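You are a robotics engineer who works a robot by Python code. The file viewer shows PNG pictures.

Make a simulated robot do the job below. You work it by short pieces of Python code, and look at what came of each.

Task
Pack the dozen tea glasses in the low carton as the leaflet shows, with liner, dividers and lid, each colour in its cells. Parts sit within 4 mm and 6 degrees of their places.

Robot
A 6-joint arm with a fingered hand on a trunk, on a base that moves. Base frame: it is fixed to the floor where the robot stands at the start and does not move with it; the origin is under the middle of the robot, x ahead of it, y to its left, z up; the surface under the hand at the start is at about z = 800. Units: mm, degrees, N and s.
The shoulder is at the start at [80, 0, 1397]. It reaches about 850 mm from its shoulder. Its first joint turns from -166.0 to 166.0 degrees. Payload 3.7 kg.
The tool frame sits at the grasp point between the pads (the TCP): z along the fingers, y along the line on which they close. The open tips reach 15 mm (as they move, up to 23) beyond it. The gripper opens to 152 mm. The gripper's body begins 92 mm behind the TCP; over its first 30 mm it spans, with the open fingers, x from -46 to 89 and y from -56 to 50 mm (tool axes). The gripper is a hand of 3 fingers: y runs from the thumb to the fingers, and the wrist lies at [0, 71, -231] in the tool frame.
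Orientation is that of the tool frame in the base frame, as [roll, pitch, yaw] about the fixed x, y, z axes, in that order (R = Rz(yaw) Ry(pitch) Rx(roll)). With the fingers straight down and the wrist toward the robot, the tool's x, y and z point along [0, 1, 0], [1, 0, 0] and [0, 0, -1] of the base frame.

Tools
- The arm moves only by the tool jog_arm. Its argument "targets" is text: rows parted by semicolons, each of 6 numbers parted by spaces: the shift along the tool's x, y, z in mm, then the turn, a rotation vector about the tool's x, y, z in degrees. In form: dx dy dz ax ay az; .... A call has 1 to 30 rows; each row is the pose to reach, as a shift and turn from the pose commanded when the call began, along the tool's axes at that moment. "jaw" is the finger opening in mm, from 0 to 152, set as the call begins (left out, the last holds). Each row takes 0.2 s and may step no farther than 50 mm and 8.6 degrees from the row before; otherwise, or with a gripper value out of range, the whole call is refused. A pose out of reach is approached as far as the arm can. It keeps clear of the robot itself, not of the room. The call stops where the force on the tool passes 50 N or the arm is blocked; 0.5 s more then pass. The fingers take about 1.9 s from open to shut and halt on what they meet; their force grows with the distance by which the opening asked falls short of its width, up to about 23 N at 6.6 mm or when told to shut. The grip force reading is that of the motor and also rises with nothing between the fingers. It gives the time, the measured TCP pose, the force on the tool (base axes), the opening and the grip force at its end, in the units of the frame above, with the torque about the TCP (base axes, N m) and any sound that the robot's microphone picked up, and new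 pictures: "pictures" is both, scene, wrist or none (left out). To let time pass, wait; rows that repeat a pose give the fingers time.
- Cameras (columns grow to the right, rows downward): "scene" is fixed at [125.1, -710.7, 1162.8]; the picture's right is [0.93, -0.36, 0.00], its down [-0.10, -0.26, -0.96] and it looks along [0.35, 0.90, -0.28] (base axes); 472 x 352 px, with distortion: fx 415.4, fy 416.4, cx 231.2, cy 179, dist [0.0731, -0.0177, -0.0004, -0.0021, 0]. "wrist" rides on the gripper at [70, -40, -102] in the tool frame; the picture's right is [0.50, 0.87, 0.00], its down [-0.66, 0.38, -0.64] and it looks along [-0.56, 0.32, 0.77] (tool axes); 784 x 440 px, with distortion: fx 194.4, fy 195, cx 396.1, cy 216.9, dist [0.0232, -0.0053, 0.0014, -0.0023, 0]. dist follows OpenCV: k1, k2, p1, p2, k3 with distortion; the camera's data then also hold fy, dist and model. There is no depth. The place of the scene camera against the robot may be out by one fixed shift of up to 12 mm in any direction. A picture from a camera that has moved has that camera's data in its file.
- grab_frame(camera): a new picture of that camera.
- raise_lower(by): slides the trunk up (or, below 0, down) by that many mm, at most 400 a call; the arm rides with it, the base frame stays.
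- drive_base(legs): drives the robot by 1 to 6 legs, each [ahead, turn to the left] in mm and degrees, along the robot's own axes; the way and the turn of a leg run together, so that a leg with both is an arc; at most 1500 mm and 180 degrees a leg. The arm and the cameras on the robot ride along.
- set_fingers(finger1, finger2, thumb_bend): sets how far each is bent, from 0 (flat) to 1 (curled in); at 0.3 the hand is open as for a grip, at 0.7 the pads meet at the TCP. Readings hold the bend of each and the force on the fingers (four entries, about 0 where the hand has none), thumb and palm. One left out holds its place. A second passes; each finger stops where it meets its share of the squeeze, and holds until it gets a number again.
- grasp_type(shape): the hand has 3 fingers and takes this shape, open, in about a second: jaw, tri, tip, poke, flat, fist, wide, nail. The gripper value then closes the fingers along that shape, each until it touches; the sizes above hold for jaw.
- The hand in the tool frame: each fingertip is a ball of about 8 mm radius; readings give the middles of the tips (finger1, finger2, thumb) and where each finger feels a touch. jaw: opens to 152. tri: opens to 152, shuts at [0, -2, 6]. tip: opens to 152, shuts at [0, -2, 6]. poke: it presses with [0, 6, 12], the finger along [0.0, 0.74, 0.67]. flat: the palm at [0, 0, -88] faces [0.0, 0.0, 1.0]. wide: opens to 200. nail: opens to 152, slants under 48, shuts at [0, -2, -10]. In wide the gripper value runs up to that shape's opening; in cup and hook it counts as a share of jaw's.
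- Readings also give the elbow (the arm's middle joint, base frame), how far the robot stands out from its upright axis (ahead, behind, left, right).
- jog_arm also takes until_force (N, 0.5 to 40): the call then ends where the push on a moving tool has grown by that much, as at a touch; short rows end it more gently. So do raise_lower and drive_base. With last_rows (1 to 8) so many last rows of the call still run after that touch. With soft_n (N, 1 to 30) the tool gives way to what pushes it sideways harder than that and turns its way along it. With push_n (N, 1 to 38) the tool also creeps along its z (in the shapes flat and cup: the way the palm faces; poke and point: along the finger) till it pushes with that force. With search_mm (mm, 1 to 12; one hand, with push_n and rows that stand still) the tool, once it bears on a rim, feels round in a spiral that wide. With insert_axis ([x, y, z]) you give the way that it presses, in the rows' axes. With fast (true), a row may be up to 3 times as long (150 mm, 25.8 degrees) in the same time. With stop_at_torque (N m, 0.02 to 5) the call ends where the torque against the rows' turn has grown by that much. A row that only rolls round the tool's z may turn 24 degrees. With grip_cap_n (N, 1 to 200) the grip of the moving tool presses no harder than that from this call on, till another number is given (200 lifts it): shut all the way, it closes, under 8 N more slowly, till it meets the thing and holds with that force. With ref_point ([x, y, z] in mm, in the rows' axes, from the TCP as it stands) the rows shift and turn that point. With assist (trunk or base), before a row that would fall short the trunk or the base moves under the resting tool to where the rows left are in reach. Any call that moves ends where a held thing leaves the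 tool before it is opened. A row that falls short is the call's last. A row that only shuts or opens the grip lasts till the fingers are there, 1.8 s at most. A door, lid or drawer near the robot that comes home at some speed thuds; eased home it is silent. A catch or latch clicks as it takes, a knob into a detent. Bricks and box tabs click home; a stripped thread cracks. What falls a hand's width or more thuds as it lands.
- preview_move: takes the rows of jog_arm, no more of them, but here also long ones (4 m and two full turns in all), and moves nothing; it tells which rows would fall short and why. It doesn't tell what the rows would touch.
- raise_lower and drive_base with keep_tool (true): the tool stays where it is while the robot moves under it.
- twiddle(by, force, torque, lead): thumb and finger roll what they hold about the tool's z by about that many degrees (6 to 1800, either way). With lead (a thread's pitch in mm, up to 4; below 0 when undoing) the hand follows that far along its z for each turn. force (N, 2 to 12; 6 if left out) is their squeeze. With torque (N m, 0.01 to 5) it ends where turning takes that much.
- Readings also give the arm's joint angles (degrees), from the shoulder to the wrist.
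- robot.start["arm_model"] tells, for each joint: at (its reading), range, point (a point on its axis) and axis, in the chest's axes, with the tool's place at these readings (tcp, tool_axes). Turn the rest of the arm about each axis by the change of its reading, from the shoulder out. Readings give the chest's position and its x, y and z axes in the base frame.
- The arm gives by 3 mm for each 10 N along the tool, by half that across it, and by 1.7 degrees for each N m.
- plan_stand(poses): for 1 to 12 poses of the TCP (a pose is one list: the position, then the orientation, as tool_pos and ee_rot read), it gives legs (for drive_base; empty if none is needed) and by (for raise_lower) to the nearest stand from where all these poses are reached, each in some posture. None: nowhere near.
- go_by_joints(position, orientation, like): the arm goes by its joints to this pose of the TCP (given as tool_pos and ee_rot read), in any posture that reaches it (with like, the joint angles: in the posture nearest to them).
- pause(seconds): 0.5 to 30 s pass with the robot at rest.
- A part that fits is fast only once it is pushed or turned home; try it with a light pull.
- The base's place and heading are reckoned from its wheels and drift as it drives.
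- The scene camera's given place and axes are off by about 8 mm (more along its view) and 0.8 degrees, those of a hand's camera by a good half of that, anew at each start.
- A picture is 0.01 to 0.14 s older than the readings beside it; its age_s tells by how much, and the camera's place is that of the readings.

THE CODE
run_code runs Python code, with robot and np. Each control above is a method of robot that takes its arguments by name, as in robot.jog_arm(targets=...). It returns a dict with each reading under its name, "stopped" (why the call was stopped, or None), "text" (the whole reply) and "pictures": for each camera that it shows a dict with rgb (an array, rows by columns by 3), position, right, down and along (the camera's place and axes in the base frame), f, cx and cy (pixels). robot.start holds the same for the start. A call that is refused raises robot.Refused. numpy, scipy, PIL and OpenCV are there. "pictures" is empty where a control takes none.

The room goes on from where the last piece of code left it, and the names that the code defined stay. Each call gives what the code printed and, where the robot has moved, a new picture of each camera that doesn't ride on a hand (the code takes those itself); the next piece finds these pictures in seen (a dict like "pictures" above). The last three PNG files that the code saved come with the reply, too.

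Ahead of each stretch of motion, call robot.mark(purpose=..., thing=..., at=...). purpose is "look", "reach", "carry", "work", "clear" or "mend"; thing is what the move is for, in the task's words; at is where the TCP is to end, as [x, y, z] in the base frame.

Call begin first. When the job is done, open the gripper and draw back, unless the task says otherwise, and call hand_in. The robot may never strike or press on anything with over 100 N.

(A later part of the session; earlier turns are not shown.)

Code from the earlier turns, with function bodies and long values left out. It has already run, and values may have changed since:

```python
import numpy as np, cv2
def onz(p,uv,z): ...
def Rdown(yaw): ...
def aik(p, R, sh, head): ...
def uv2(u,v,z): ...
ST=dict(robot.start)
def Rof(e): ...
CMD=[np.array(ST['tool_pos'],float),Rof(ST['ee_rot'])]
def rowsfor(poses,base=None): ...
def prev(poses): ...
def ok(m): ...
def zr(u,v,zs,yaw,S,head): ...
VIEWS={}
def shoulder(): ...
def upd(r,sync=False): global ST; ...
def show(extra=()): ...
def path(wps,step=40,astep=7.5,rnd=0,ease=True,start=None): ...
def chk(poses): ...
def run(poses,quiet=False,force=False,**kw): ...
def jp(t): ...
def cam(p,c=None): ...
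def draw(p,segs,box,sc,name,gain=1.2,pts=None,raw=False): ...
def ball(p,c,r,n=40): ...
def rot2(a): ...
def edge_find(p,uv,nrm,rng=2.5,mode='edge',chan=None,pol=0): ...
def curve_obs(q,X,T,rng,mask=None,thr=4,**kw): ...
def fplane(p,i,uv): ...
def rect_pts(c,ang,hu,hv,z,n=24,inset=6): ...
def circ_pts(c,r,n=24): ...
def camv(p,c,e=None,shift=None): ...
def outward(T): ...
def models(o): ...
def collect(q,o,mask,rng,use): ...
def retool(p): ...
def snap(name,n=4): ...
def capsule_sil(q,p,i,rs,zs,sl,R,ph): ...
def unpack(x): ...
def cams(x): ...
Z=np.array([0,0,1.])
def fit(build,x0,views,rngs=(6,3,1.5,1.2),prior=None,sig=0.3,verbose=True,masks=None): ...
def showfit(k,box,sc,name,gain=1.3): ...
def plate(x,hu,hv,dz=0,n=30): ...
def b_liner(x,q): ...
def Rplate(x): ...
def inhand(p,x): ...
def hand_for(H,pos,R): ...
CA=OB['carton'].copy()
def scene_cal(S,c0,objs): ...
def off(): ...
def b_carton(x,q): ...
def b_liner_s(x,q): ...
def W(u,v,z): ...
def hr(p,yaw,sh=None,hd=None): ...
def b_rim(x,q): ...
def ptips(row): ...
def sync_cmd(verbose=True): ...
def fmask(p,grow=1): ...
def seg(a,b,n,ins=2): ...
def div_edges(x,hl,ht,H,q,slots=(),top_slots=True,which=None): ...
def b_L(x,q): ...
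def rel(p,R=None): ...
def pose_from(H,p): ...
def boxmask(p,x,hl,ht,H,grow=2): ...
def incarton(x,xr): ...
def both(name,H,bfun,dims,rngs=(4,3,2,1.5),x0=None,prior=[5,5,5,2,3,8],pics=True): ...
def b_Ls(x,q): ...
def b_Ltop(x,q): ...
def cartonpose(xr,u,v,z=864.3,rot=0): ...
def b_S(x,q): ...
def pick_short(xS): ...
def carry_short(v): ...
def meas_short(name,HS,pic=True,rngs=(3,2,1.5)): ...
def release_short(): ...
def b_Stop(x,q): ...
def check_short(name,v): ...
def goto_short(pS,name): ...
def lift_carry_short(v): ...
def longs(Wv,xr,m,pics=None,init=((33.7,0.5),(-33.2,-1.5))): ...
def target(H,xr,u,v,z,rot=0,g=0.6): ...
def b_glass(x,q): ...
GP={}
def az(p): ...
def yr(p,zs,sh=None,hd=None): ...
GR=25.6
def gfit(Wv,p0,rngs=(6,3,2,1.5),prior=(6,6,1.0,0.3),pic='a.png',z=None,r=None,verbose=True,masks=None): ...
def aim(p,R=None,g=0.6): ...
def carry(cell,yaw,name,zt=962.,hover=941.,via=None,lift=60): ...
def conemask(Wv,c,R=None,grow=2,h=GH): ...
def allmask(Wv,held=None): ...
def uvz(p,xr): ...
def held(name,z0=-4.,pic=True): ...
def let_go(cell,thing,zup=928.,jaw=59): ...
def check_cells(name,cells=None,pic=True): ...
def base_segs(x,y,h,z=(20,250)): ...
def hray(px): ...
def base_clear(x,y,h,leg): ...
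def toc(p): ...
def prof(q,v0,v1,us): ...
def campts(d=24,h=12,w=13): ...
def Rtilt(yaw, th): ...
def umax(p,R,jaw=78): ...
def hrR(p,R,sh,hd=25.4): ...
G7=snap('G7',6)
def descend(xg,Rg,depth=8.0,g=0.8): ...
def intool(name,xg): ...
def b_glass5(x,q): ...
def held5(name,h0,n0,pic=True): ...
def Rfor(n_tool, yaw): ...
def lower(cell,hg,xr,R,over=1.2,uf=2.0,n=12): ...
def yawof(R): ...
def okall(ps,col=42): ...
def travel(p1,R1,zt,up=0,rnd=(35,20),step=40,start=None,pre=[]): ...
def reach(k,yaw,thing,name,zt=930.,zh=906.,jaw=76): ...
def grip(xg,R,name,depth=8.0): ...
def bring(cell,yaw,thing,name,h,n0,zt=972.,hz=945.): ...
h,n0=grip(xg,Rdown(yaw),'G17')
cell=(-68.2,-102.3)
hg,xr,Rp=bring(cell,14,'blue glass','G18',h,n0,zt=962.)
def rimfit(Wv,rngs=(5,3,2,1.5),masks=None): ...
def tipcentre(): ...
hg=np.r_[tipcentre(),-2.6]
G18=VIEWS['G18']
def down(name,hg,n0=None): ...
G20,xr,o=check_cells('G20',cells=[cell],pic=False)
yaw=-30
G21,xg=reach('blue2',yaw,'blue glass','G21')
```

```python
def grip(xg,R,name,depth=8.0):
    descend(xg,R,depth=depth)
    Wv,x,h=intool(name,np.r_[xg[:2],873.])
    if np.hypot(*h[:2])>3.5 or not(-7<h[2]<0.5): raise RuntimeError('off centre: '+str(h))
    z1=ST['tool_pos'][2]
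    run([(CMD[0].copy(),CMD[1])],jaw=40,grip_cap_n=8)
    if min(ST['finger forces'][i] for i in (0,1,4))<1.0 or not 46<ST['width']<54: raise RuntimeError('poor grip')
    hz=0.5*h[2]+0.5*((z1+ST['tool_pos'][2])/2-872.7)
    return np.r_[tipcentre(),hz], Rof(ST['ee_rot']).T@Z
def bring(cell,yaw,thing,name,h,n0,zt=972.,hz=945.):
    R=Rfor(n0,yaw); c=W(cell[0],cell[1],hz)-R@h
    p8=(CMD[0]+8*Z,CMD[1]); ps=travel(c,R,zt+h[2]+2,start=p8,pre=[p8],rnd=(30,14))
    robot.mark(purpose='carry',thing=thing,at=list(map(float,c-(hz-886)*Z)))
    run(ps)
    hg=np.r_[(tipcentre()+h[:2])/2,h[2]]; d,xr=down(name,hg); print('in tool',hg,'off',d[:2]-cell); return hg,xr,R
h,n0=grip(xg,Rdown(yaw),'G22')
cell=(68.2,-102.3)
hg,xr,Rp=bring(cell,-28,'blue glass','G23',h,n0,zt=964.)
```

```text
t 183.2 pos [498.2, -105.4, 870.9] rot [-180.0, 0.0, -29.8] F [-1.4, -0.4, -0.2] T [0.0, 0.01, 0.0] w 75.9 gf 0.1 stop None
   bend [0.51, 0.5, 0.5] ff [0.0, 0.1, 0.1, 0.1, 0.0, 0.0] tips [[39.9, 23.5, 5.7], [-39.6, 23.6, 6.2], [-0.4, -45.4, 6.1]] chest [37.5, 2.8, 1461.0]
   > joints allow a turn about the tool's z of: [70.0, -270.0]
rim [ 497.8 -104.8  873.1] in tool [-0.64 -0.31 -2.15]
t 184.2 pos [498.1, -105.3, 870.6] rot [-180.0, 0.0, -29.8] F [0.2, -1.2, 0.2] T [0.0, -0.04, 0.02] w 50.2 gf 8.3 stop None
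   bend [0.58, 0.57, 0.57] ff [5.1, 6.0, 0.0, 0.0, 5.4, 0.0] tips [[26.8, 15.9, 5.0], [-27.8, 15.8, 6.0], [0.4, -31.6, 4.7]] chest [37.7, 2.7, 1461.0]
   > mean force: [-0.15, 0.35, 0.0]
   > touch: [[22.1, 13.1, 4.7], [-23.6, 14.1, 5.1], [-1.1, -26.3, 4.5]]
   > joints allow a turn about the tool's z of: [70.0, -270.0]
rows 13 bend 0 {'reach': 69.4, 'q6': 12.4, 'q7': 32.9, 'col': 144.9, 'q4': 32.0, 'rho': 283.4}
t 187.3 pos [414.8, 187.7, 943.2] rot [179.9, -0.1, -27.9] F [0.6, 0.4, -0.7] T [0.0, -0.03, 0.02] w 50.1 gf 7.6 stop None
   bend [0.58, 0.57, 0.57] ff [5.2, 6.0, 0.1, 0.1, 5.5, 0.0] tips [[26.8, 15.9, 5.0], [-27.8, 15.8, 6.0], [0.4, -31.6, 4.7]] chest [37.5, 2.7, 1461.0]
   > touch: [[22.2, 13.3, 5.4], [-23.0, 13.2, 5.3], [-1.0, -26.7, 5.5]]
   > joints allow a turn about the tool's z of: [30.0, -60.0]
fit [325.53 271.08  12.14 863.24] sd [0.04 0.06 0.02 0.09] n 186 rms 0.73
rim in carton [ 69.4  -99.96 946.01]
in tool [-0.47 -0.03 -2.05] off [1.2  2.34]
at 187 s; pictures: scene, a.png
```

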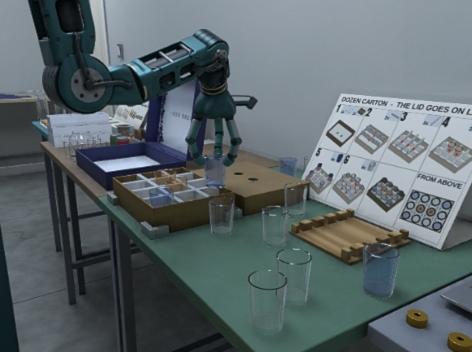

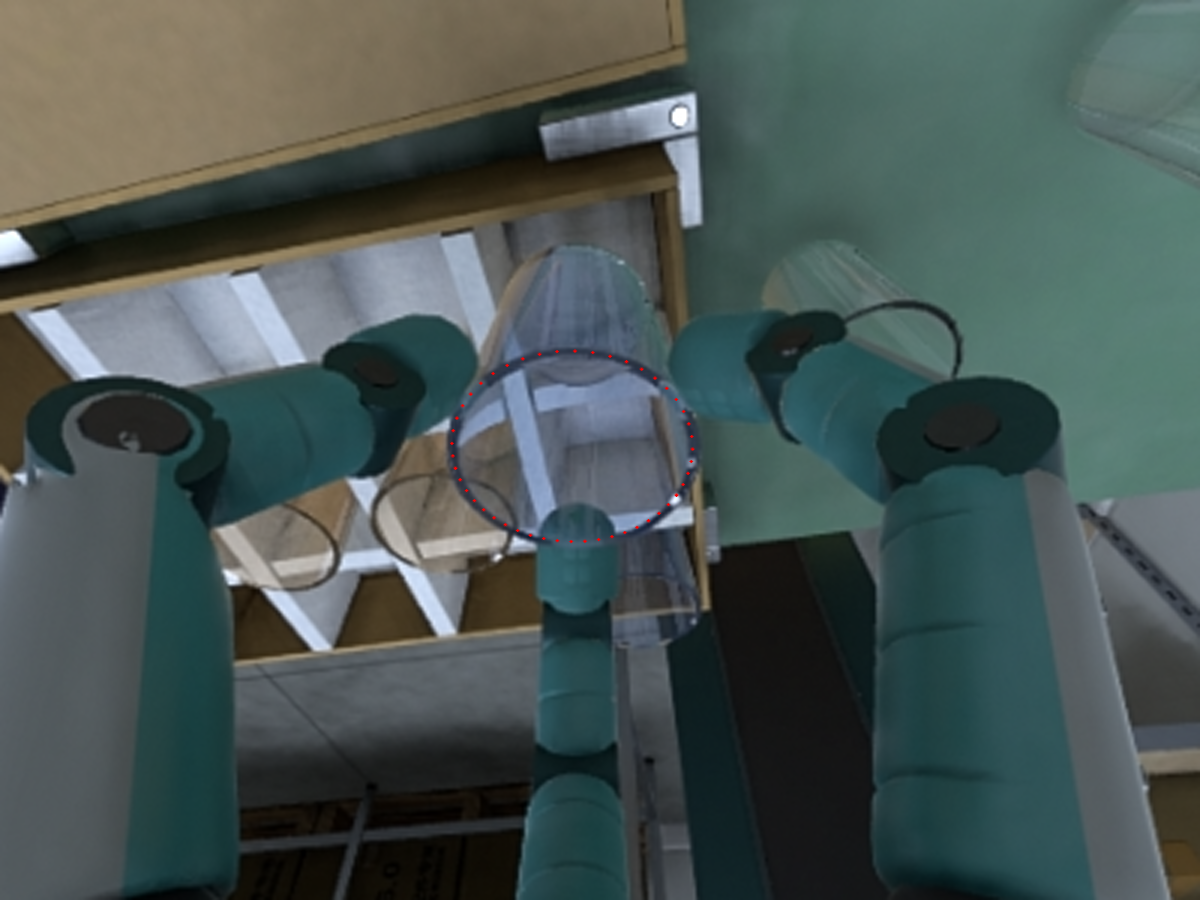

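```python
lower(cell,hg,xr,Rp)
d,xr=down('G24',hg); print('off',d[:2]-cell)
```

```text
t 190.6 pos [413.4, 185.8, 882.8] rot [-180.0, 0.0, -27.8] F [0.9, -0.2, -0.2] T [0.0, -0.04, 0.0] w 50.6 gf 7.9 stop stopped in row 12: the force on the tool changed by as much as was asked; the commanded pose now lies on the row's line, as far along as the tool got
   bend [0.58, 0.57, 0.57] ff [5.6, 6.0, 0.1, 0.1, 5.6, 0.0] tips [[26.8, 15.9, 5.0], [-28.2, 15.7, 4.5], [0.4, -31.6, 4.7]] chest [37.6, 3.1, 1461.0]
   > touch: [[21.6, 13.2, 4.6], [-23.2, 12.4, 4.7], [-0.3, -26.1, 5.3]]
   > joints allow a turn about the tool's z of: [30.0, -80.0]
   > stopped in row 12: the force on the tool changed by as much as was asked; the commanded pose now lies on the row's line, as far along as the tool got
fit [323.11 270.89  12.25 863.44] sd [0.04 0.04 0.03 0.04] n 233 rms 0.83
rim in carton [  69.85 -101.98  885.41]
off [1.65 0.32]
at 191 s; pictures: scene, a.png
```

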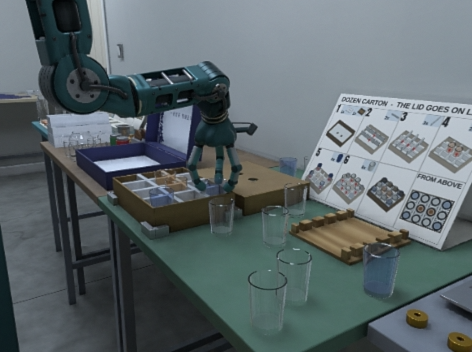

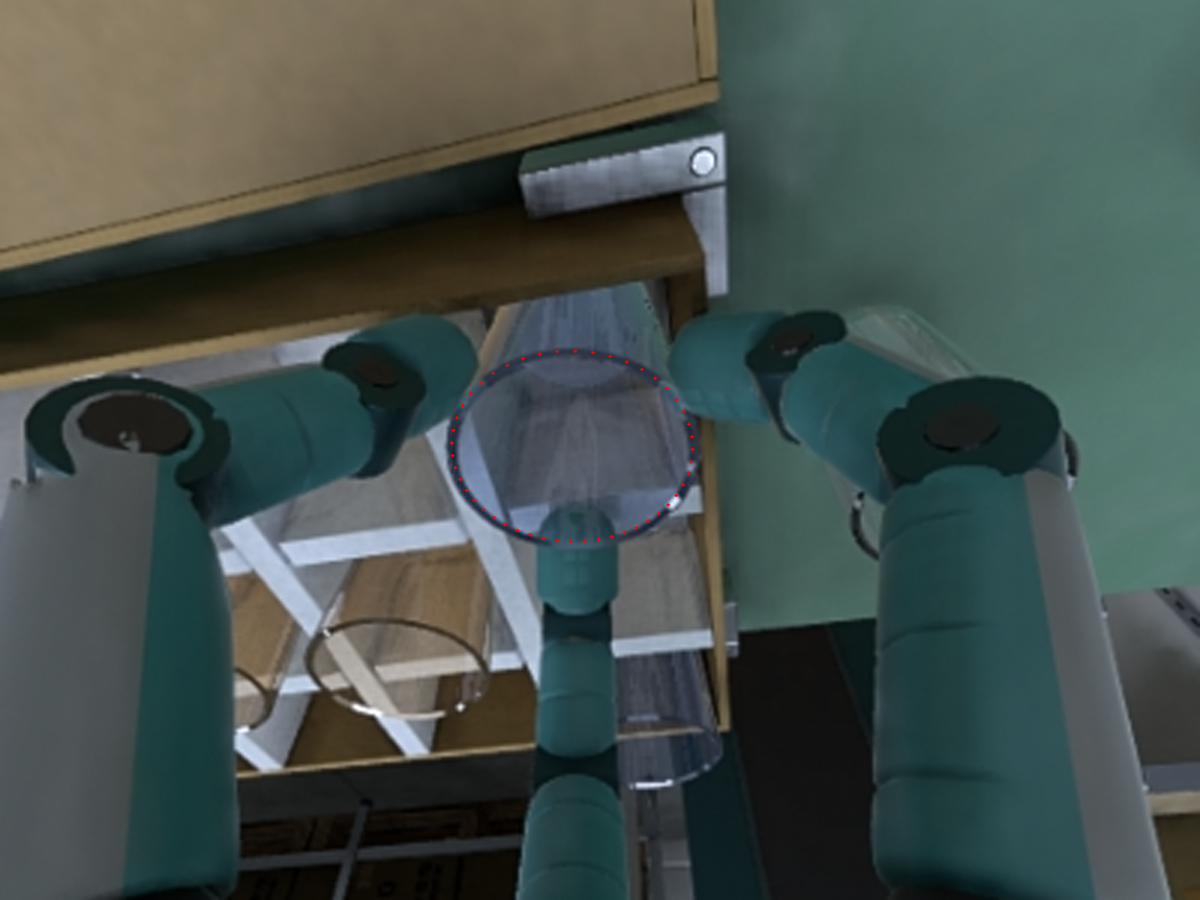

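```python
let_go(cell,'blue glass')
G25,xr,o=check_cells('G25',pic=False); 
draw(G25,[circ_pts(cartonpose(xr,*o[c])[:3],GR,48)[0] for c in o],(200,80,600,360),3,'c.png',1.3)
yaw=-74
G26,xg=reach('blue3',yaw,'blue glass','G26')
```

```text
t 192.8 pos [414.1, 185.8, 928.9] rot [-180.0, -0.1, -27.8] F [0.1, 0.1, -0.1] T [0.02, 0.02, -0.02] w 60.2 gf 0.1 stop None
   bend [0.55, 0.55, 0.54] ff [0.1, 0.0, 0.0, 0.0, 0.0, 0.1] tips [[31.8, 19.5, 6.3], [-33.2, 18.4, 6.2], [0.0, -36.4, 6.8]] chest [37.4, 2.9, 1461.0]
   > joints allow a turn about the tool's z of: [30.0, -60.0]
fit [324.39 271.6   12.24 863.98] sd [0.03 0.04 0.02 0.06] n 217 rms 0.62
(0, -34.1) off [-0.3 -0.8] z 886.3 n 41
(0, 34.1) off [2.3 0.4] z 886.5 n 22
(-68.2, -102.3) off [ 0.3 -1.5] z 886.5 n 23
(68.2, -102.3) off [0.9 0.3] z 886.7 n 46
rows 13 bend 0 {'reach': 39.0, 'q6': 33.2, 'q7': 37.0, 'col': 142.0, 'q4': 38.5, 'rho': 283.4}
t 195.9 pos [554.1, -218.7, 906.6] rot [179.9, -0.1, -74.1] F [-0.4, 0.8, 0.5] T [-0.02, -0.01, 0.01] w 75.8 gf 0.1 stop None
   bend [0.5, 0.5, 0.5] ff [0.1, 0.0, 0.0, 0.0, 0.0, 0.1] tips [[39.7, 22.8, 6.6], [-40.5, 23.2, 6.2], [0.0, -46.2, 5.6]] chest [37.5, 3.1, 1461.0]
   > joints allow a turn about the tool's z of: [40.0, -40.0]
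fit [ 554.37 -216.88  872.28   25.58] sd [0.18 0.19 0.4  0.05] n 52 rms 0.42
moved by [-0.2  1.1]
at 196 s; pictures: scene, c.png, a.png, b.png
```

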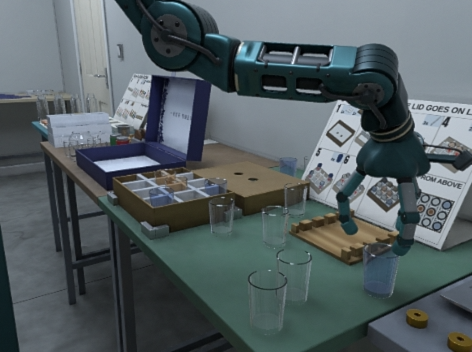

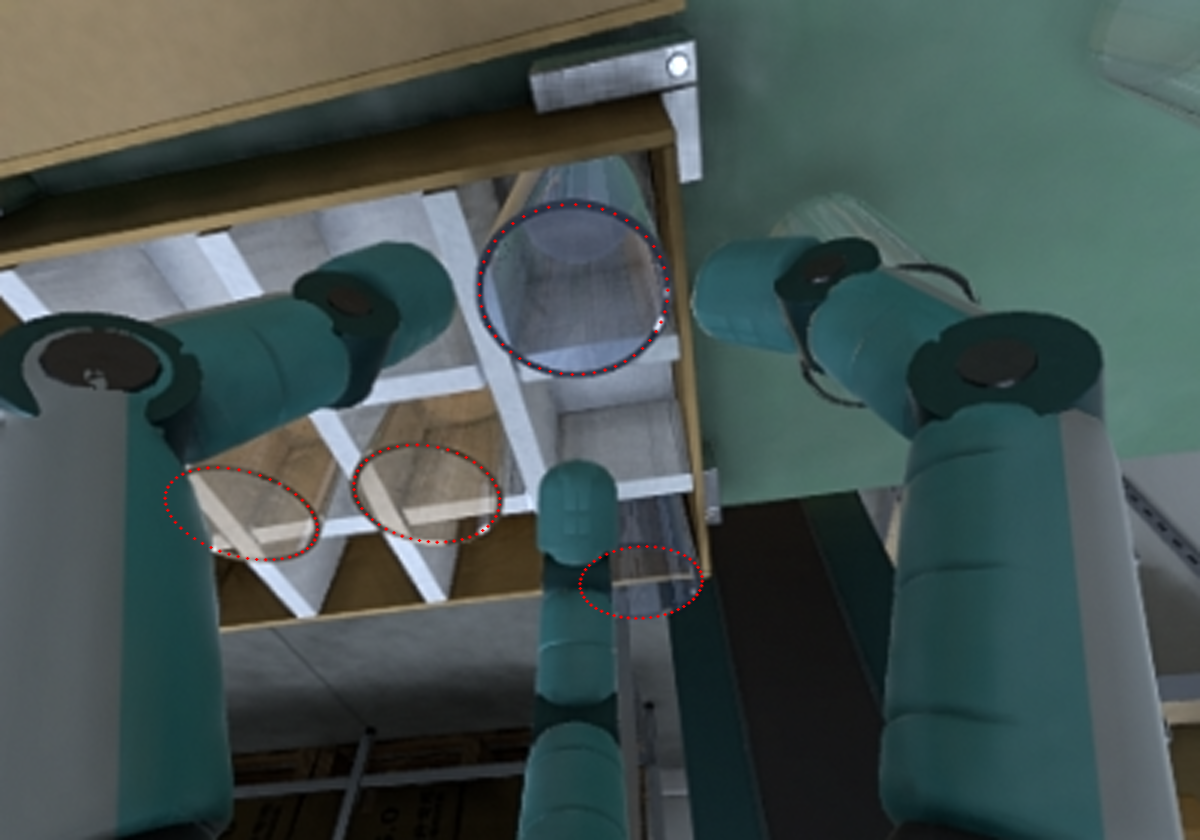

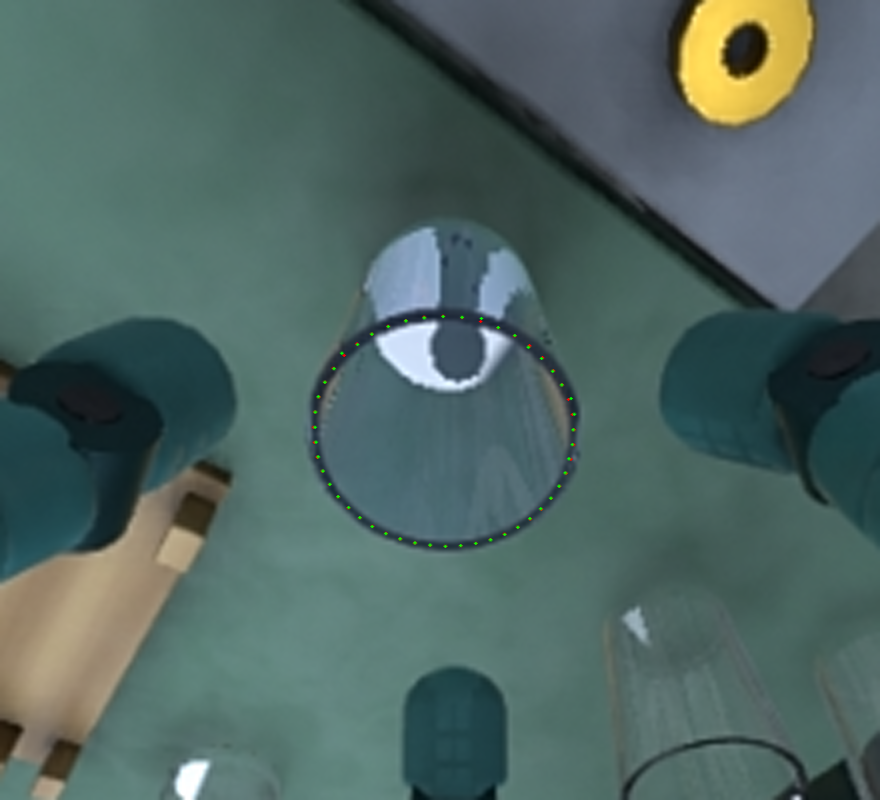

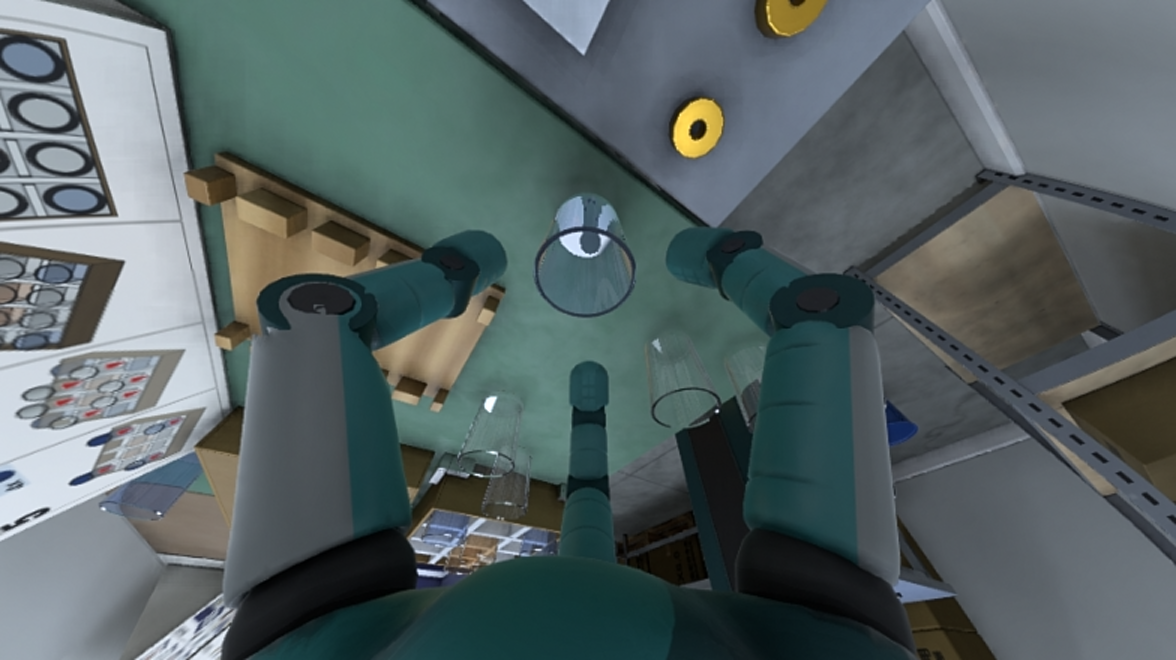

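```python
h,n0=grip(xg,Rdown(yaw),'G27')
cell=(-68.2,102.3)
hg,xr,Rp=bring(cell,-2,'blue glass','G28',h,n0,zt=974.)
```

```text
t 197.1 pos [554.6, -218.0, 869.9] rot [180.0, -0.2, -74.1] F [0.5, 0.0, 0.2] T [-0.03, 0.01, 0.01] w 75.8 gf 0.1 stop None
   bend [0.5, 0.5, 0.5] ff [0.0, 0.1, 0.0, 0.0, 0.0, 0.0] tips [[39.7, 22.8, 6.6], [-40.5, 23.2, 6.2], [0.0, -46.2, 5.6]] chest [37.5, 2.7, 1461.0]
   > joints allow a turn about the tool's z of: [40.0, -20.0]
rim [ 554.4 -217.5  871.4] in tool [-0.57  0.08 -1.49]
t 198.1 pos [554.3, -217.8, 869.4] rot [179.9, -0.1, -74.1] F [0.6, 0.5, -0.5] T [0.0, 0.0, 0.0] w 49.1 gf 7.7 stop None
   bend [0.58, 0.57, 0.57] ff [5.6, 5.8, 0.0, 0.0, 5.8, 0.1] tips [[27.0, 16.0, 6.0], [-29.3, 16.0, 5.6], [-0.3, -31.9, 6.0]] chest [37.7, 2.6, 1461.0]
   > mean force: [0.2, 0.32, 0.15]
   > touch: [[21.7, 12.9, 4.9], [-22.6, 13.7, 6.3], [-0.3, -25.5, 5.1]]
   > joints allow a turn about the tool's z of: [40.0, -20.0]
rows 23 bend 0 {'reach': 23.8, 'q6': 21.8, 'q7': 14.6, 'col': 81.0, 'q4': 18.4, 'rho': 211.3}
t 203.2 pos [236.8, 354.7, 942.1] rot [179.9, 0.0, -2.2] F [-0.2, -0.3, -0.6] T [-0.02, 0.01, 0.02] w 49.4 gf 8.1 stop None
   bend [0.58, 0.57, 0.57] ff [6.6, 5.9, 0.0, 0.0, 6.5, 0.1] tips [[26.5, 16.0, 5.0], [-28.3, 16.1, 5.4], [-0.3, -31.9, 6.0]] chest [37.5, 2.8, 1461.0]
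   > touch: [[22.3, 11.9, 5.3], [-22.7, 12.9, 5.1], [-0.1, -25.4, 4.7]]
   > joints allow a turn about the tool's z of: [10.0, -70.0]
fit [324.75 270.44  12.32 862.79] sd [2.93 0.64 0.06 0.07] n 87 rms 0.53
rim in carton [-68.98 101.24 945.58]
in tool [-1.04  0.11 -2.27] off [-0.78 -1.06]
at 203 s; pictures: scene, a.png
```

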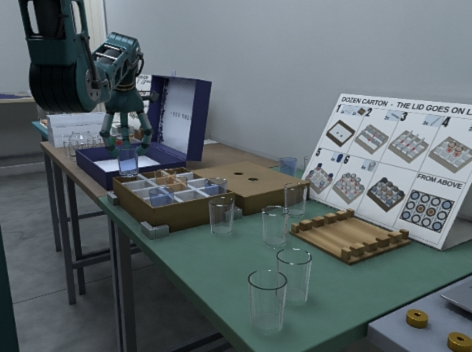

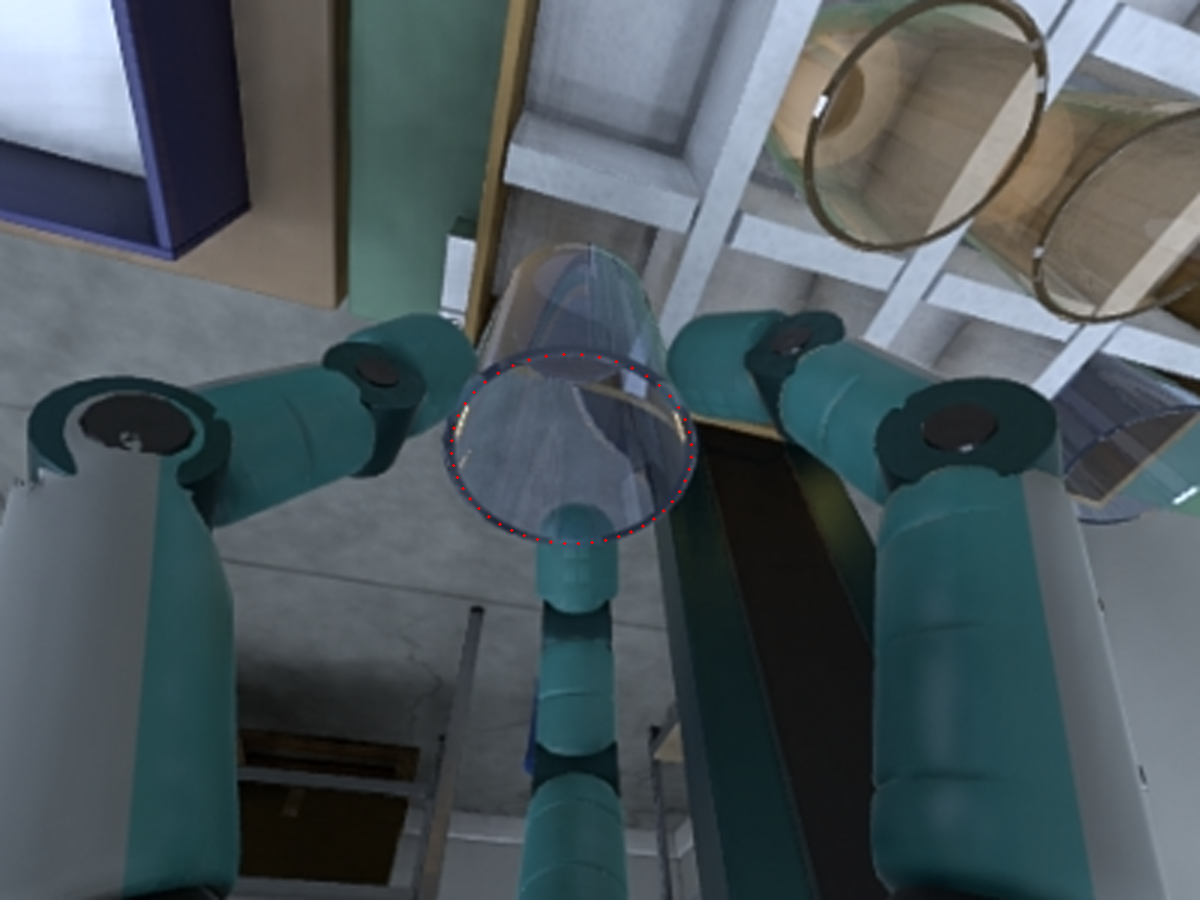

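```python
def gridfit(Wv,masks,rngs=(4,3,2,1.5)):
    def b(x,q):
        out=b_rim(np.r_[x,CA[3],CA[4],3.55],q)
        for u in (33.75,-33.9): out=out+b_Ltop(cartonpose(x,u,0),q)
        return out
    return fit(b,[CA[0],CA[1],CA[2],CA[5]],[Wv],rngs=rngs,prior=[3,3,.5,0.7],masks=masks)
G28=VIEWS['G28']; c=G28['tp']+G28['tR']@hg; xr=gridfit(G28,[allmask(G28,c)]); print(uvz(c,xr)); showfit(0,(250,0,700,280),3,'a.png')
```

```text
fit [323.52 270.37  12.49 860.41] sd [0.02 0.03 0.01 0.08] n 238 rms 0.77
[-67.46 101.25 947.96]
at 203 s; pictures: a.png
```

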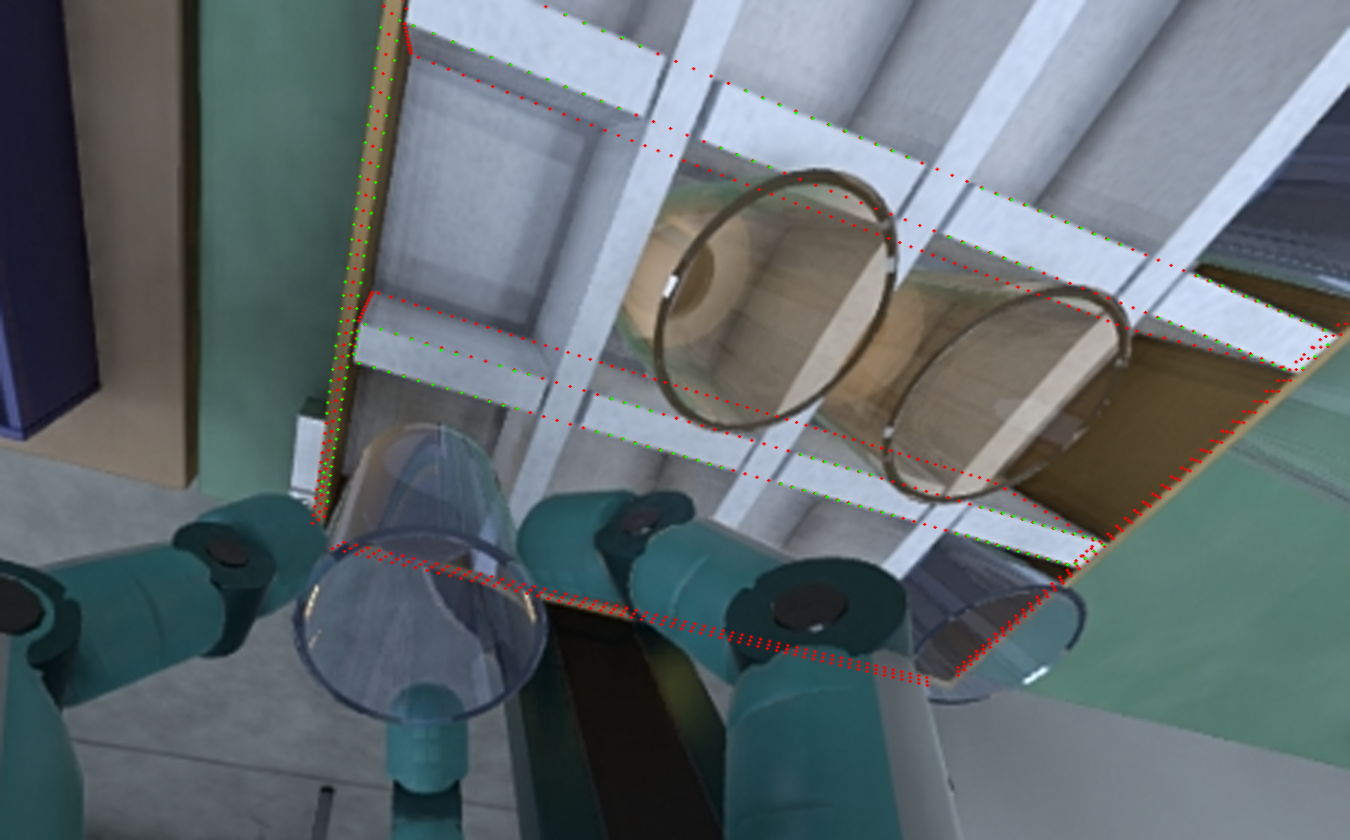

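```python
xr=rimfit(G28,masks=[allmask(G28,c)]); longs(G28,xr,allmask(G28,c),init=((33.7,0),(-33.9,0)))
lower(cell,hg,xr,Rp)
d,xr=down('G29',hg); print('off',d[:2]-cell)
G29=VIEWS['G29']; _=longs(G29,xr,allmask(G29,G29['tp']+G29['tR']@hg),init=((33.7,0),(-33.9,0)))
```

```text
fit [324.75 270.44  12.32 862.79] sd [2.93 0.64 0.06 0.07] n 87 rms 0.53
far  [ 32.23  -0.22 864.17   0.14  -0.04   0.01] u at v=+68,0,-68: [32.06 32.23 32.4 ]
near [-34.54  -0.44 864.2    0.2   -0.02  -0.01] u at v=+68,0,-68: [-34.78 -34.54 -34.31]
t 206.4 pos [239.1, 356.1, 883.4] rot [179.9, -0.1, -1.7] F [-0.3, -0.5, 1.2] T [0.0, 0.01, -0.01] w 48.9 gf 7.9 stop stopped in row 12: the force on the tool changed by as much as was asked; the commanded pose now lies on the row's line, as far along as the tool got
   bend [0.58, 0.57, 0.57] ff [6.4, 6.4, 0.0, 0.0, 6.6, 0.1] tips [[26.6, 16.6, 6.0], [-28.3, 16.1, 5.4], [-0.3, -31.9, 6.0]] chest [37.3, 2.9, 1461.0]
   > touch: [[22.7, 11.5, 5.3], [-22.8, 12.7, 4.9], [0.0, -25.9, 6.1]]
   > joints allow a turn about the tool's z of: [10.0, -90.0]
   > stopped in row 12: the force on the tool changed by as much as was asked; the commanded pose now lies on the row's line, as far along as the tool got
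fit [325.3  270.41  12.41 863.66] sd [0.08 0.03 0.05 0.04] n 131 rms 0.77
rim in carton [-66.81 102.37 886.01]
off [1.39 0.07]
far  [ 32.83   0.   864.32   0.03  -0.06  -0.  ] u at v=+68,0,-68: [32.79 32.83 32.87]
near [-33.92  -0.25 864.25   0.09  -0.01  -0.  ] u at v=+68,0,-68: [-34.02 -33.92 -33.82]
at 206 s; pictures: scene, a.png
```

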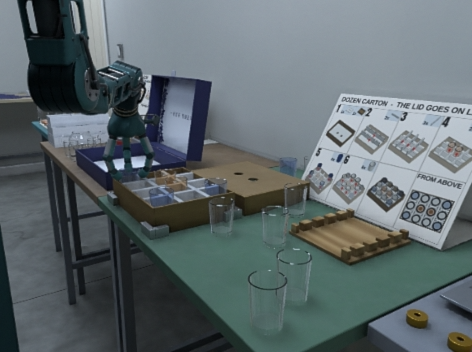

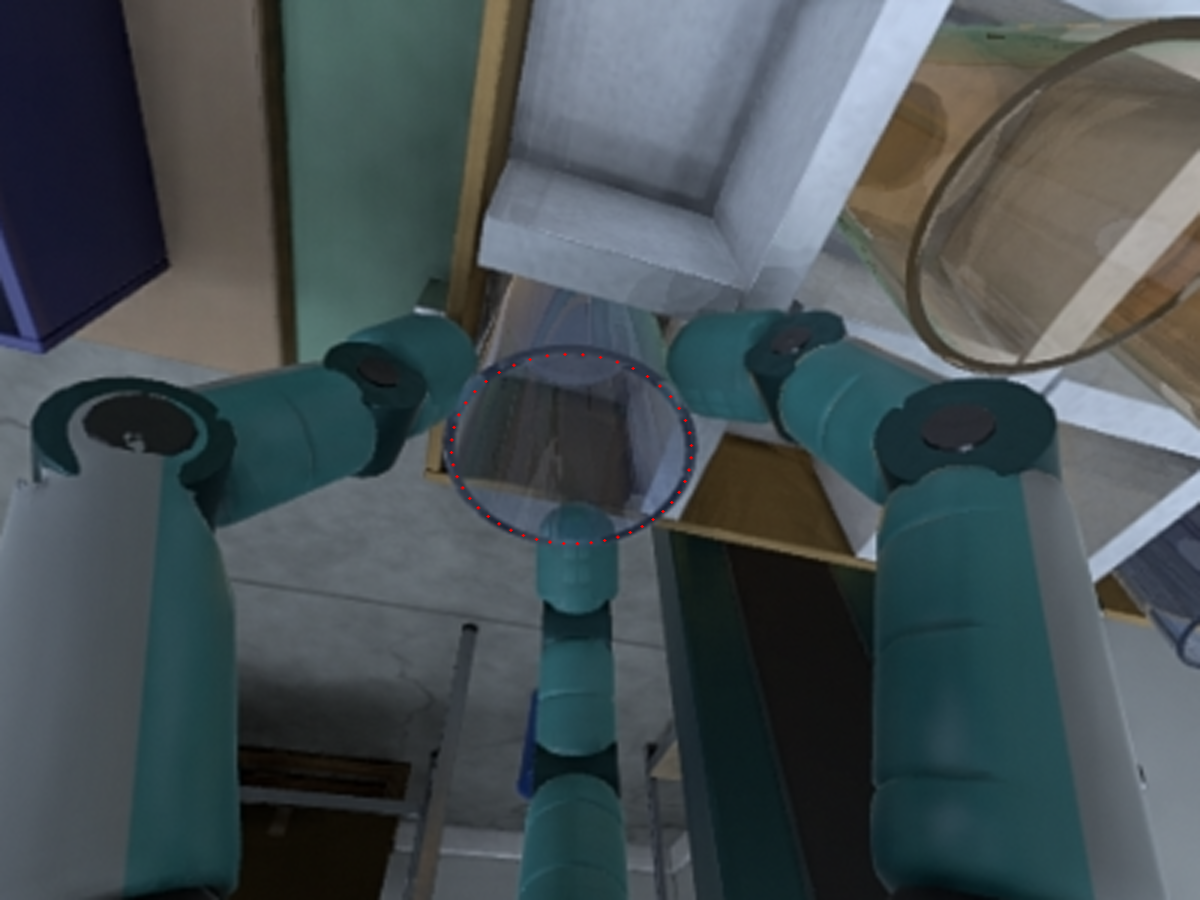

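```python
let_go(cell,'blue glass')
G30,xr,o=check_cells('G30')
sh,hd=shoulder(); print(sh,hd)
for dd in (130,135,140,145):
    s_=sh+dd*np.array([np.cos(np.radians(hd)),np.sin(np.radians(hd)),0])
    print(dd,'blue4',yr(GP['blue4'],(870,975),s_,hd),aik(np.r_[GP['blue4'][:2],870],Rdown(-44),s_,hd)[1]['reach'],'corner',yr(W(68.2,102.3,0),(883,974),s_,hd))
```

```text
t 208.9 pos [239.3, 356.4, 929.0] rot [180.0, -0.1, -1.7] F [0.6, 0.4, -1.1] T [0.0, -0.02, 0.0] w 58.8 gf 0.0 stop None
   bend [0.55, 0.55, 0.55] ff [0.1, 0.0, 0.0, 0.0, 0.0, 0.0] tips [[32.1, 18.3, 5.8], [-32.7, 18.9, 5.9], [0.1, -38.5, 5.9]] chest [37.3, 2.9, 1461.0]
   > joints allow a turn about the tool's z of: [10.0, -80.0]
fit [325.7  271.92  12.31 864.28] sd [0.16 0.04 0.06 0.07] n 86 rms 0.61
(0, -34.1) off [-0.9  0.2] z 886.8 n 38
(0, 34.1) off [1. 0.] z 885.5 n 47
(-68.2, -102.3) off [1.6 1. ] z 886.4 n 26
(68.2, -102.3) off [0.8 0.6] z 886.7 n 15
(-68.2, 102.3) off [ 0.8 -0.2] z 886.3 n 45
[ 109.6    37.16 1461.  ] 25.358166497294004
130 blue4 None 3.430769407198113 corner (-16, 58)
135 blue4 (-50, -40) 7.429562347547062 corner (-16, 58)
140 blue4 (-50, -32) 11.413231405007764 corner (-15, 58)
145 blue4 (-50, -25) 15.38147114365097 corner (-14, 58)
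at 209 s; pictures: scene, b.png
```

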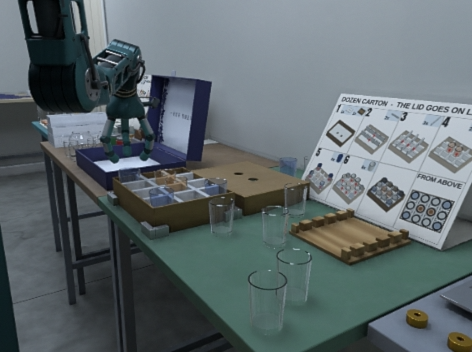

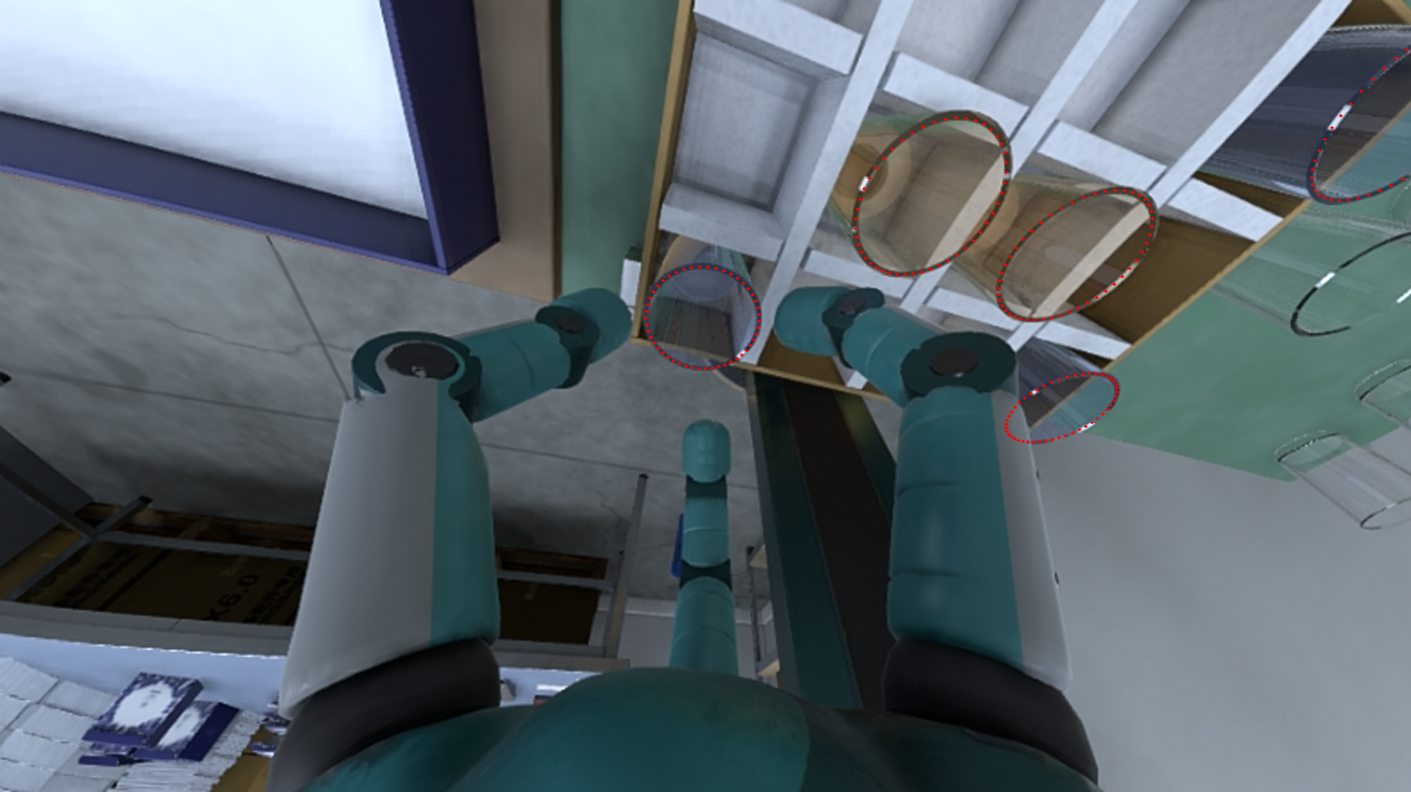

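```python
q=cam(G30); print('gift box foot',toc(onz(q,np.array([497,240])/1.8,801)), toc(onz(q,np.array([478,10])/1.8,801)))
q7=cam(G7); print('gift box far foot',toc(onz(q7,np.array([262,138])/1.8,801)))
robot.mark(purpose='reach',thing='blue glass',at=[float(GP['blue4'][0]),float(GP['blue4'][1]),871.0])
r=robot.drive_base(legs=[[143,0]]); upd(r,sync=True); show(); print(ST['robot x, y, heading'])
G31=snap('G31',6); xr=rimfit(G31,rngs=(10,7,5,3,2,1.5),masks=[allmask(G31)]); showfit(0,(150,100,650,400),3,'a.png')
print(yr(GP['blue4'],(870,975)))
```

```text
gift box foot [-91.9 228.2] [  9.1 225.4]
gift box far foot [154.5 225.9]
t 210.1 pos [373.2, 419.8, 925.8] rot [179.7, 0.3, -1.6] F [-0.2, 0.6, 0.4] T [0.0, 0.03, -0.02] w 58.8 gf 0.2 stop None
   bend [0.55, 0.55, 0.55] ff [0.0, 0.0, 0.1, 0.1, 0.0, 0.0] tips [[32.1, 18.3, 5.8], [-32.7, 18.9, 5.9], [0.1, -38.5, 5.9]] chest [173.3, 68.4, 1460.9]
[169.2, 65.4, 25.5]
fit [325.08 270.84  12.45 862.68] sd [0.07 0.05 0.03 0.13] n 169 rms 0.76
(-50, -17)
at 210 s; pictures: scene, a.png
```

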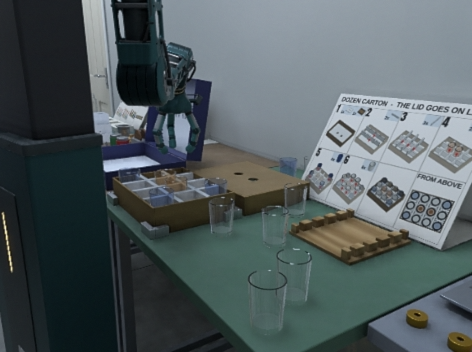

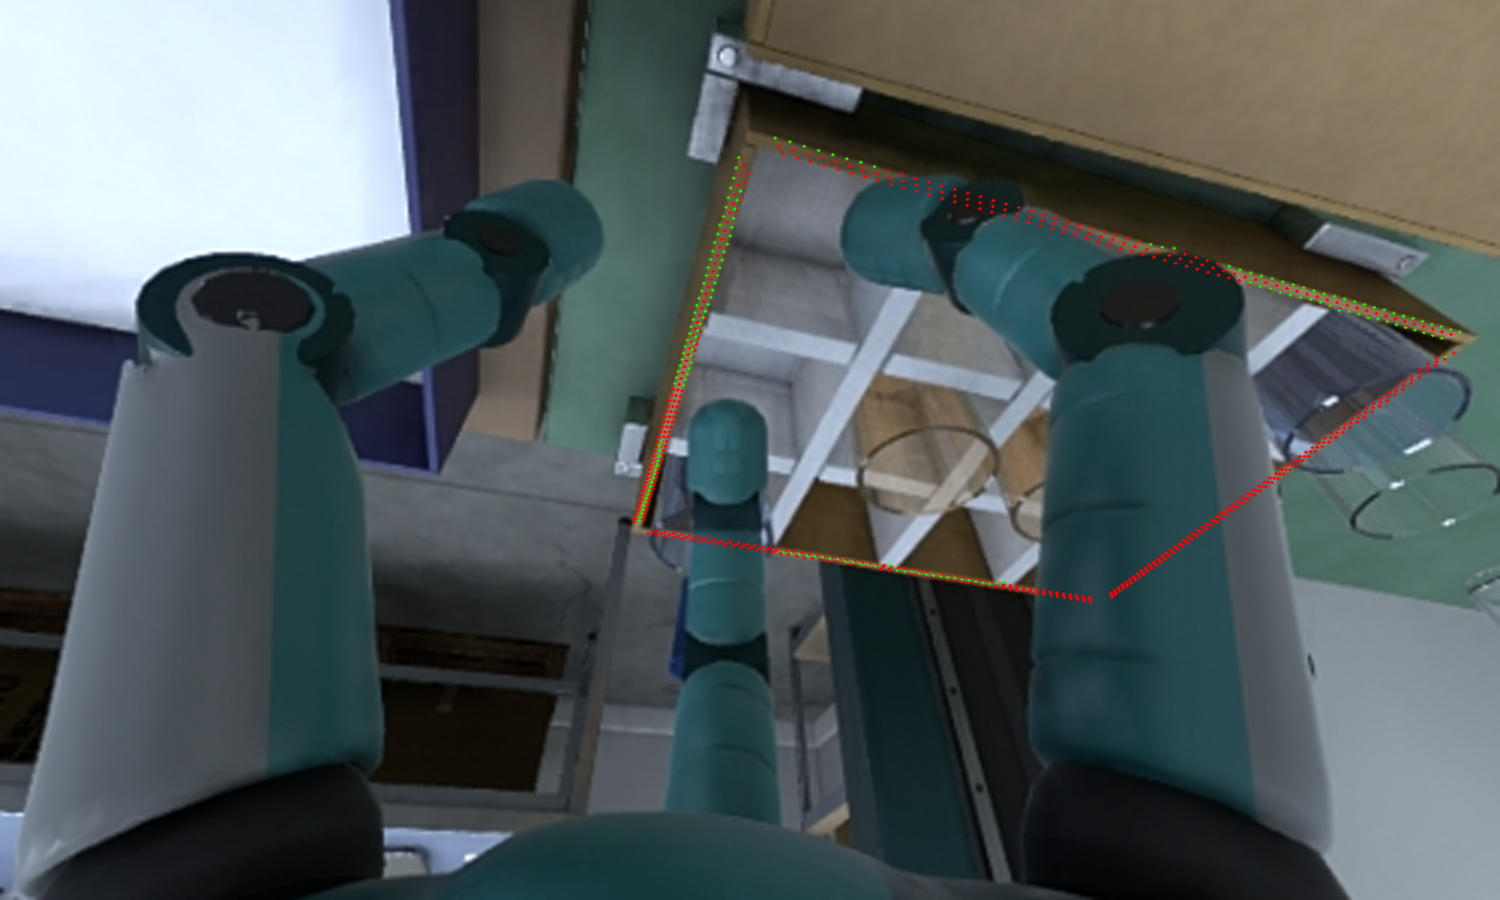

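```python
yaw=-38
print(umax(np.r_[GP['blue4'][:2],870],Rdown(yaw),74))
G32,xg=reach('blue4',yaw,'blue glass','G32',zt=926.,jaw=74)
```

```text
(np.float64(490.9), np.float64(450.0), 'vmin', np.float64(-24.8), np.float64(-52.9))
rows 11 bend 0 {'reach': 39.6, 'q6': 44.3, 'q7': 19.1, 'col': 138.3, 'q4': 38.8, 'rho': 283.5}
t 212.7 pos [697.7, 370.5, 910.2] rot [-179.8, 0.0, -37.9] F [0.5, 0.2, 0.4] T [0.01, 0.01, 0.02] w 74.1 gf 0.0 stop None
   bend [0.51, 0.51, 0.51] ff [0.0, 0.0, 0.0, 0.1, 0.1, 0.1] tips [[39.6, 22.4, 5.9], [-38.9, 22.8, 6.1], [-0.2, -44.9, 6.2]] chest [167.6, 65.5, 1461.4]
   > joints allow a turn about the tool's z of: [10.0, -50.0]
fit [700.01 372.67 873.67  25.62] sd [0.24 0.15 0.52 0.05] n 43 rms 1.06
moved by [-2.9 -0.1]
at 213 s; pictures: scene, a.png, b.png
```

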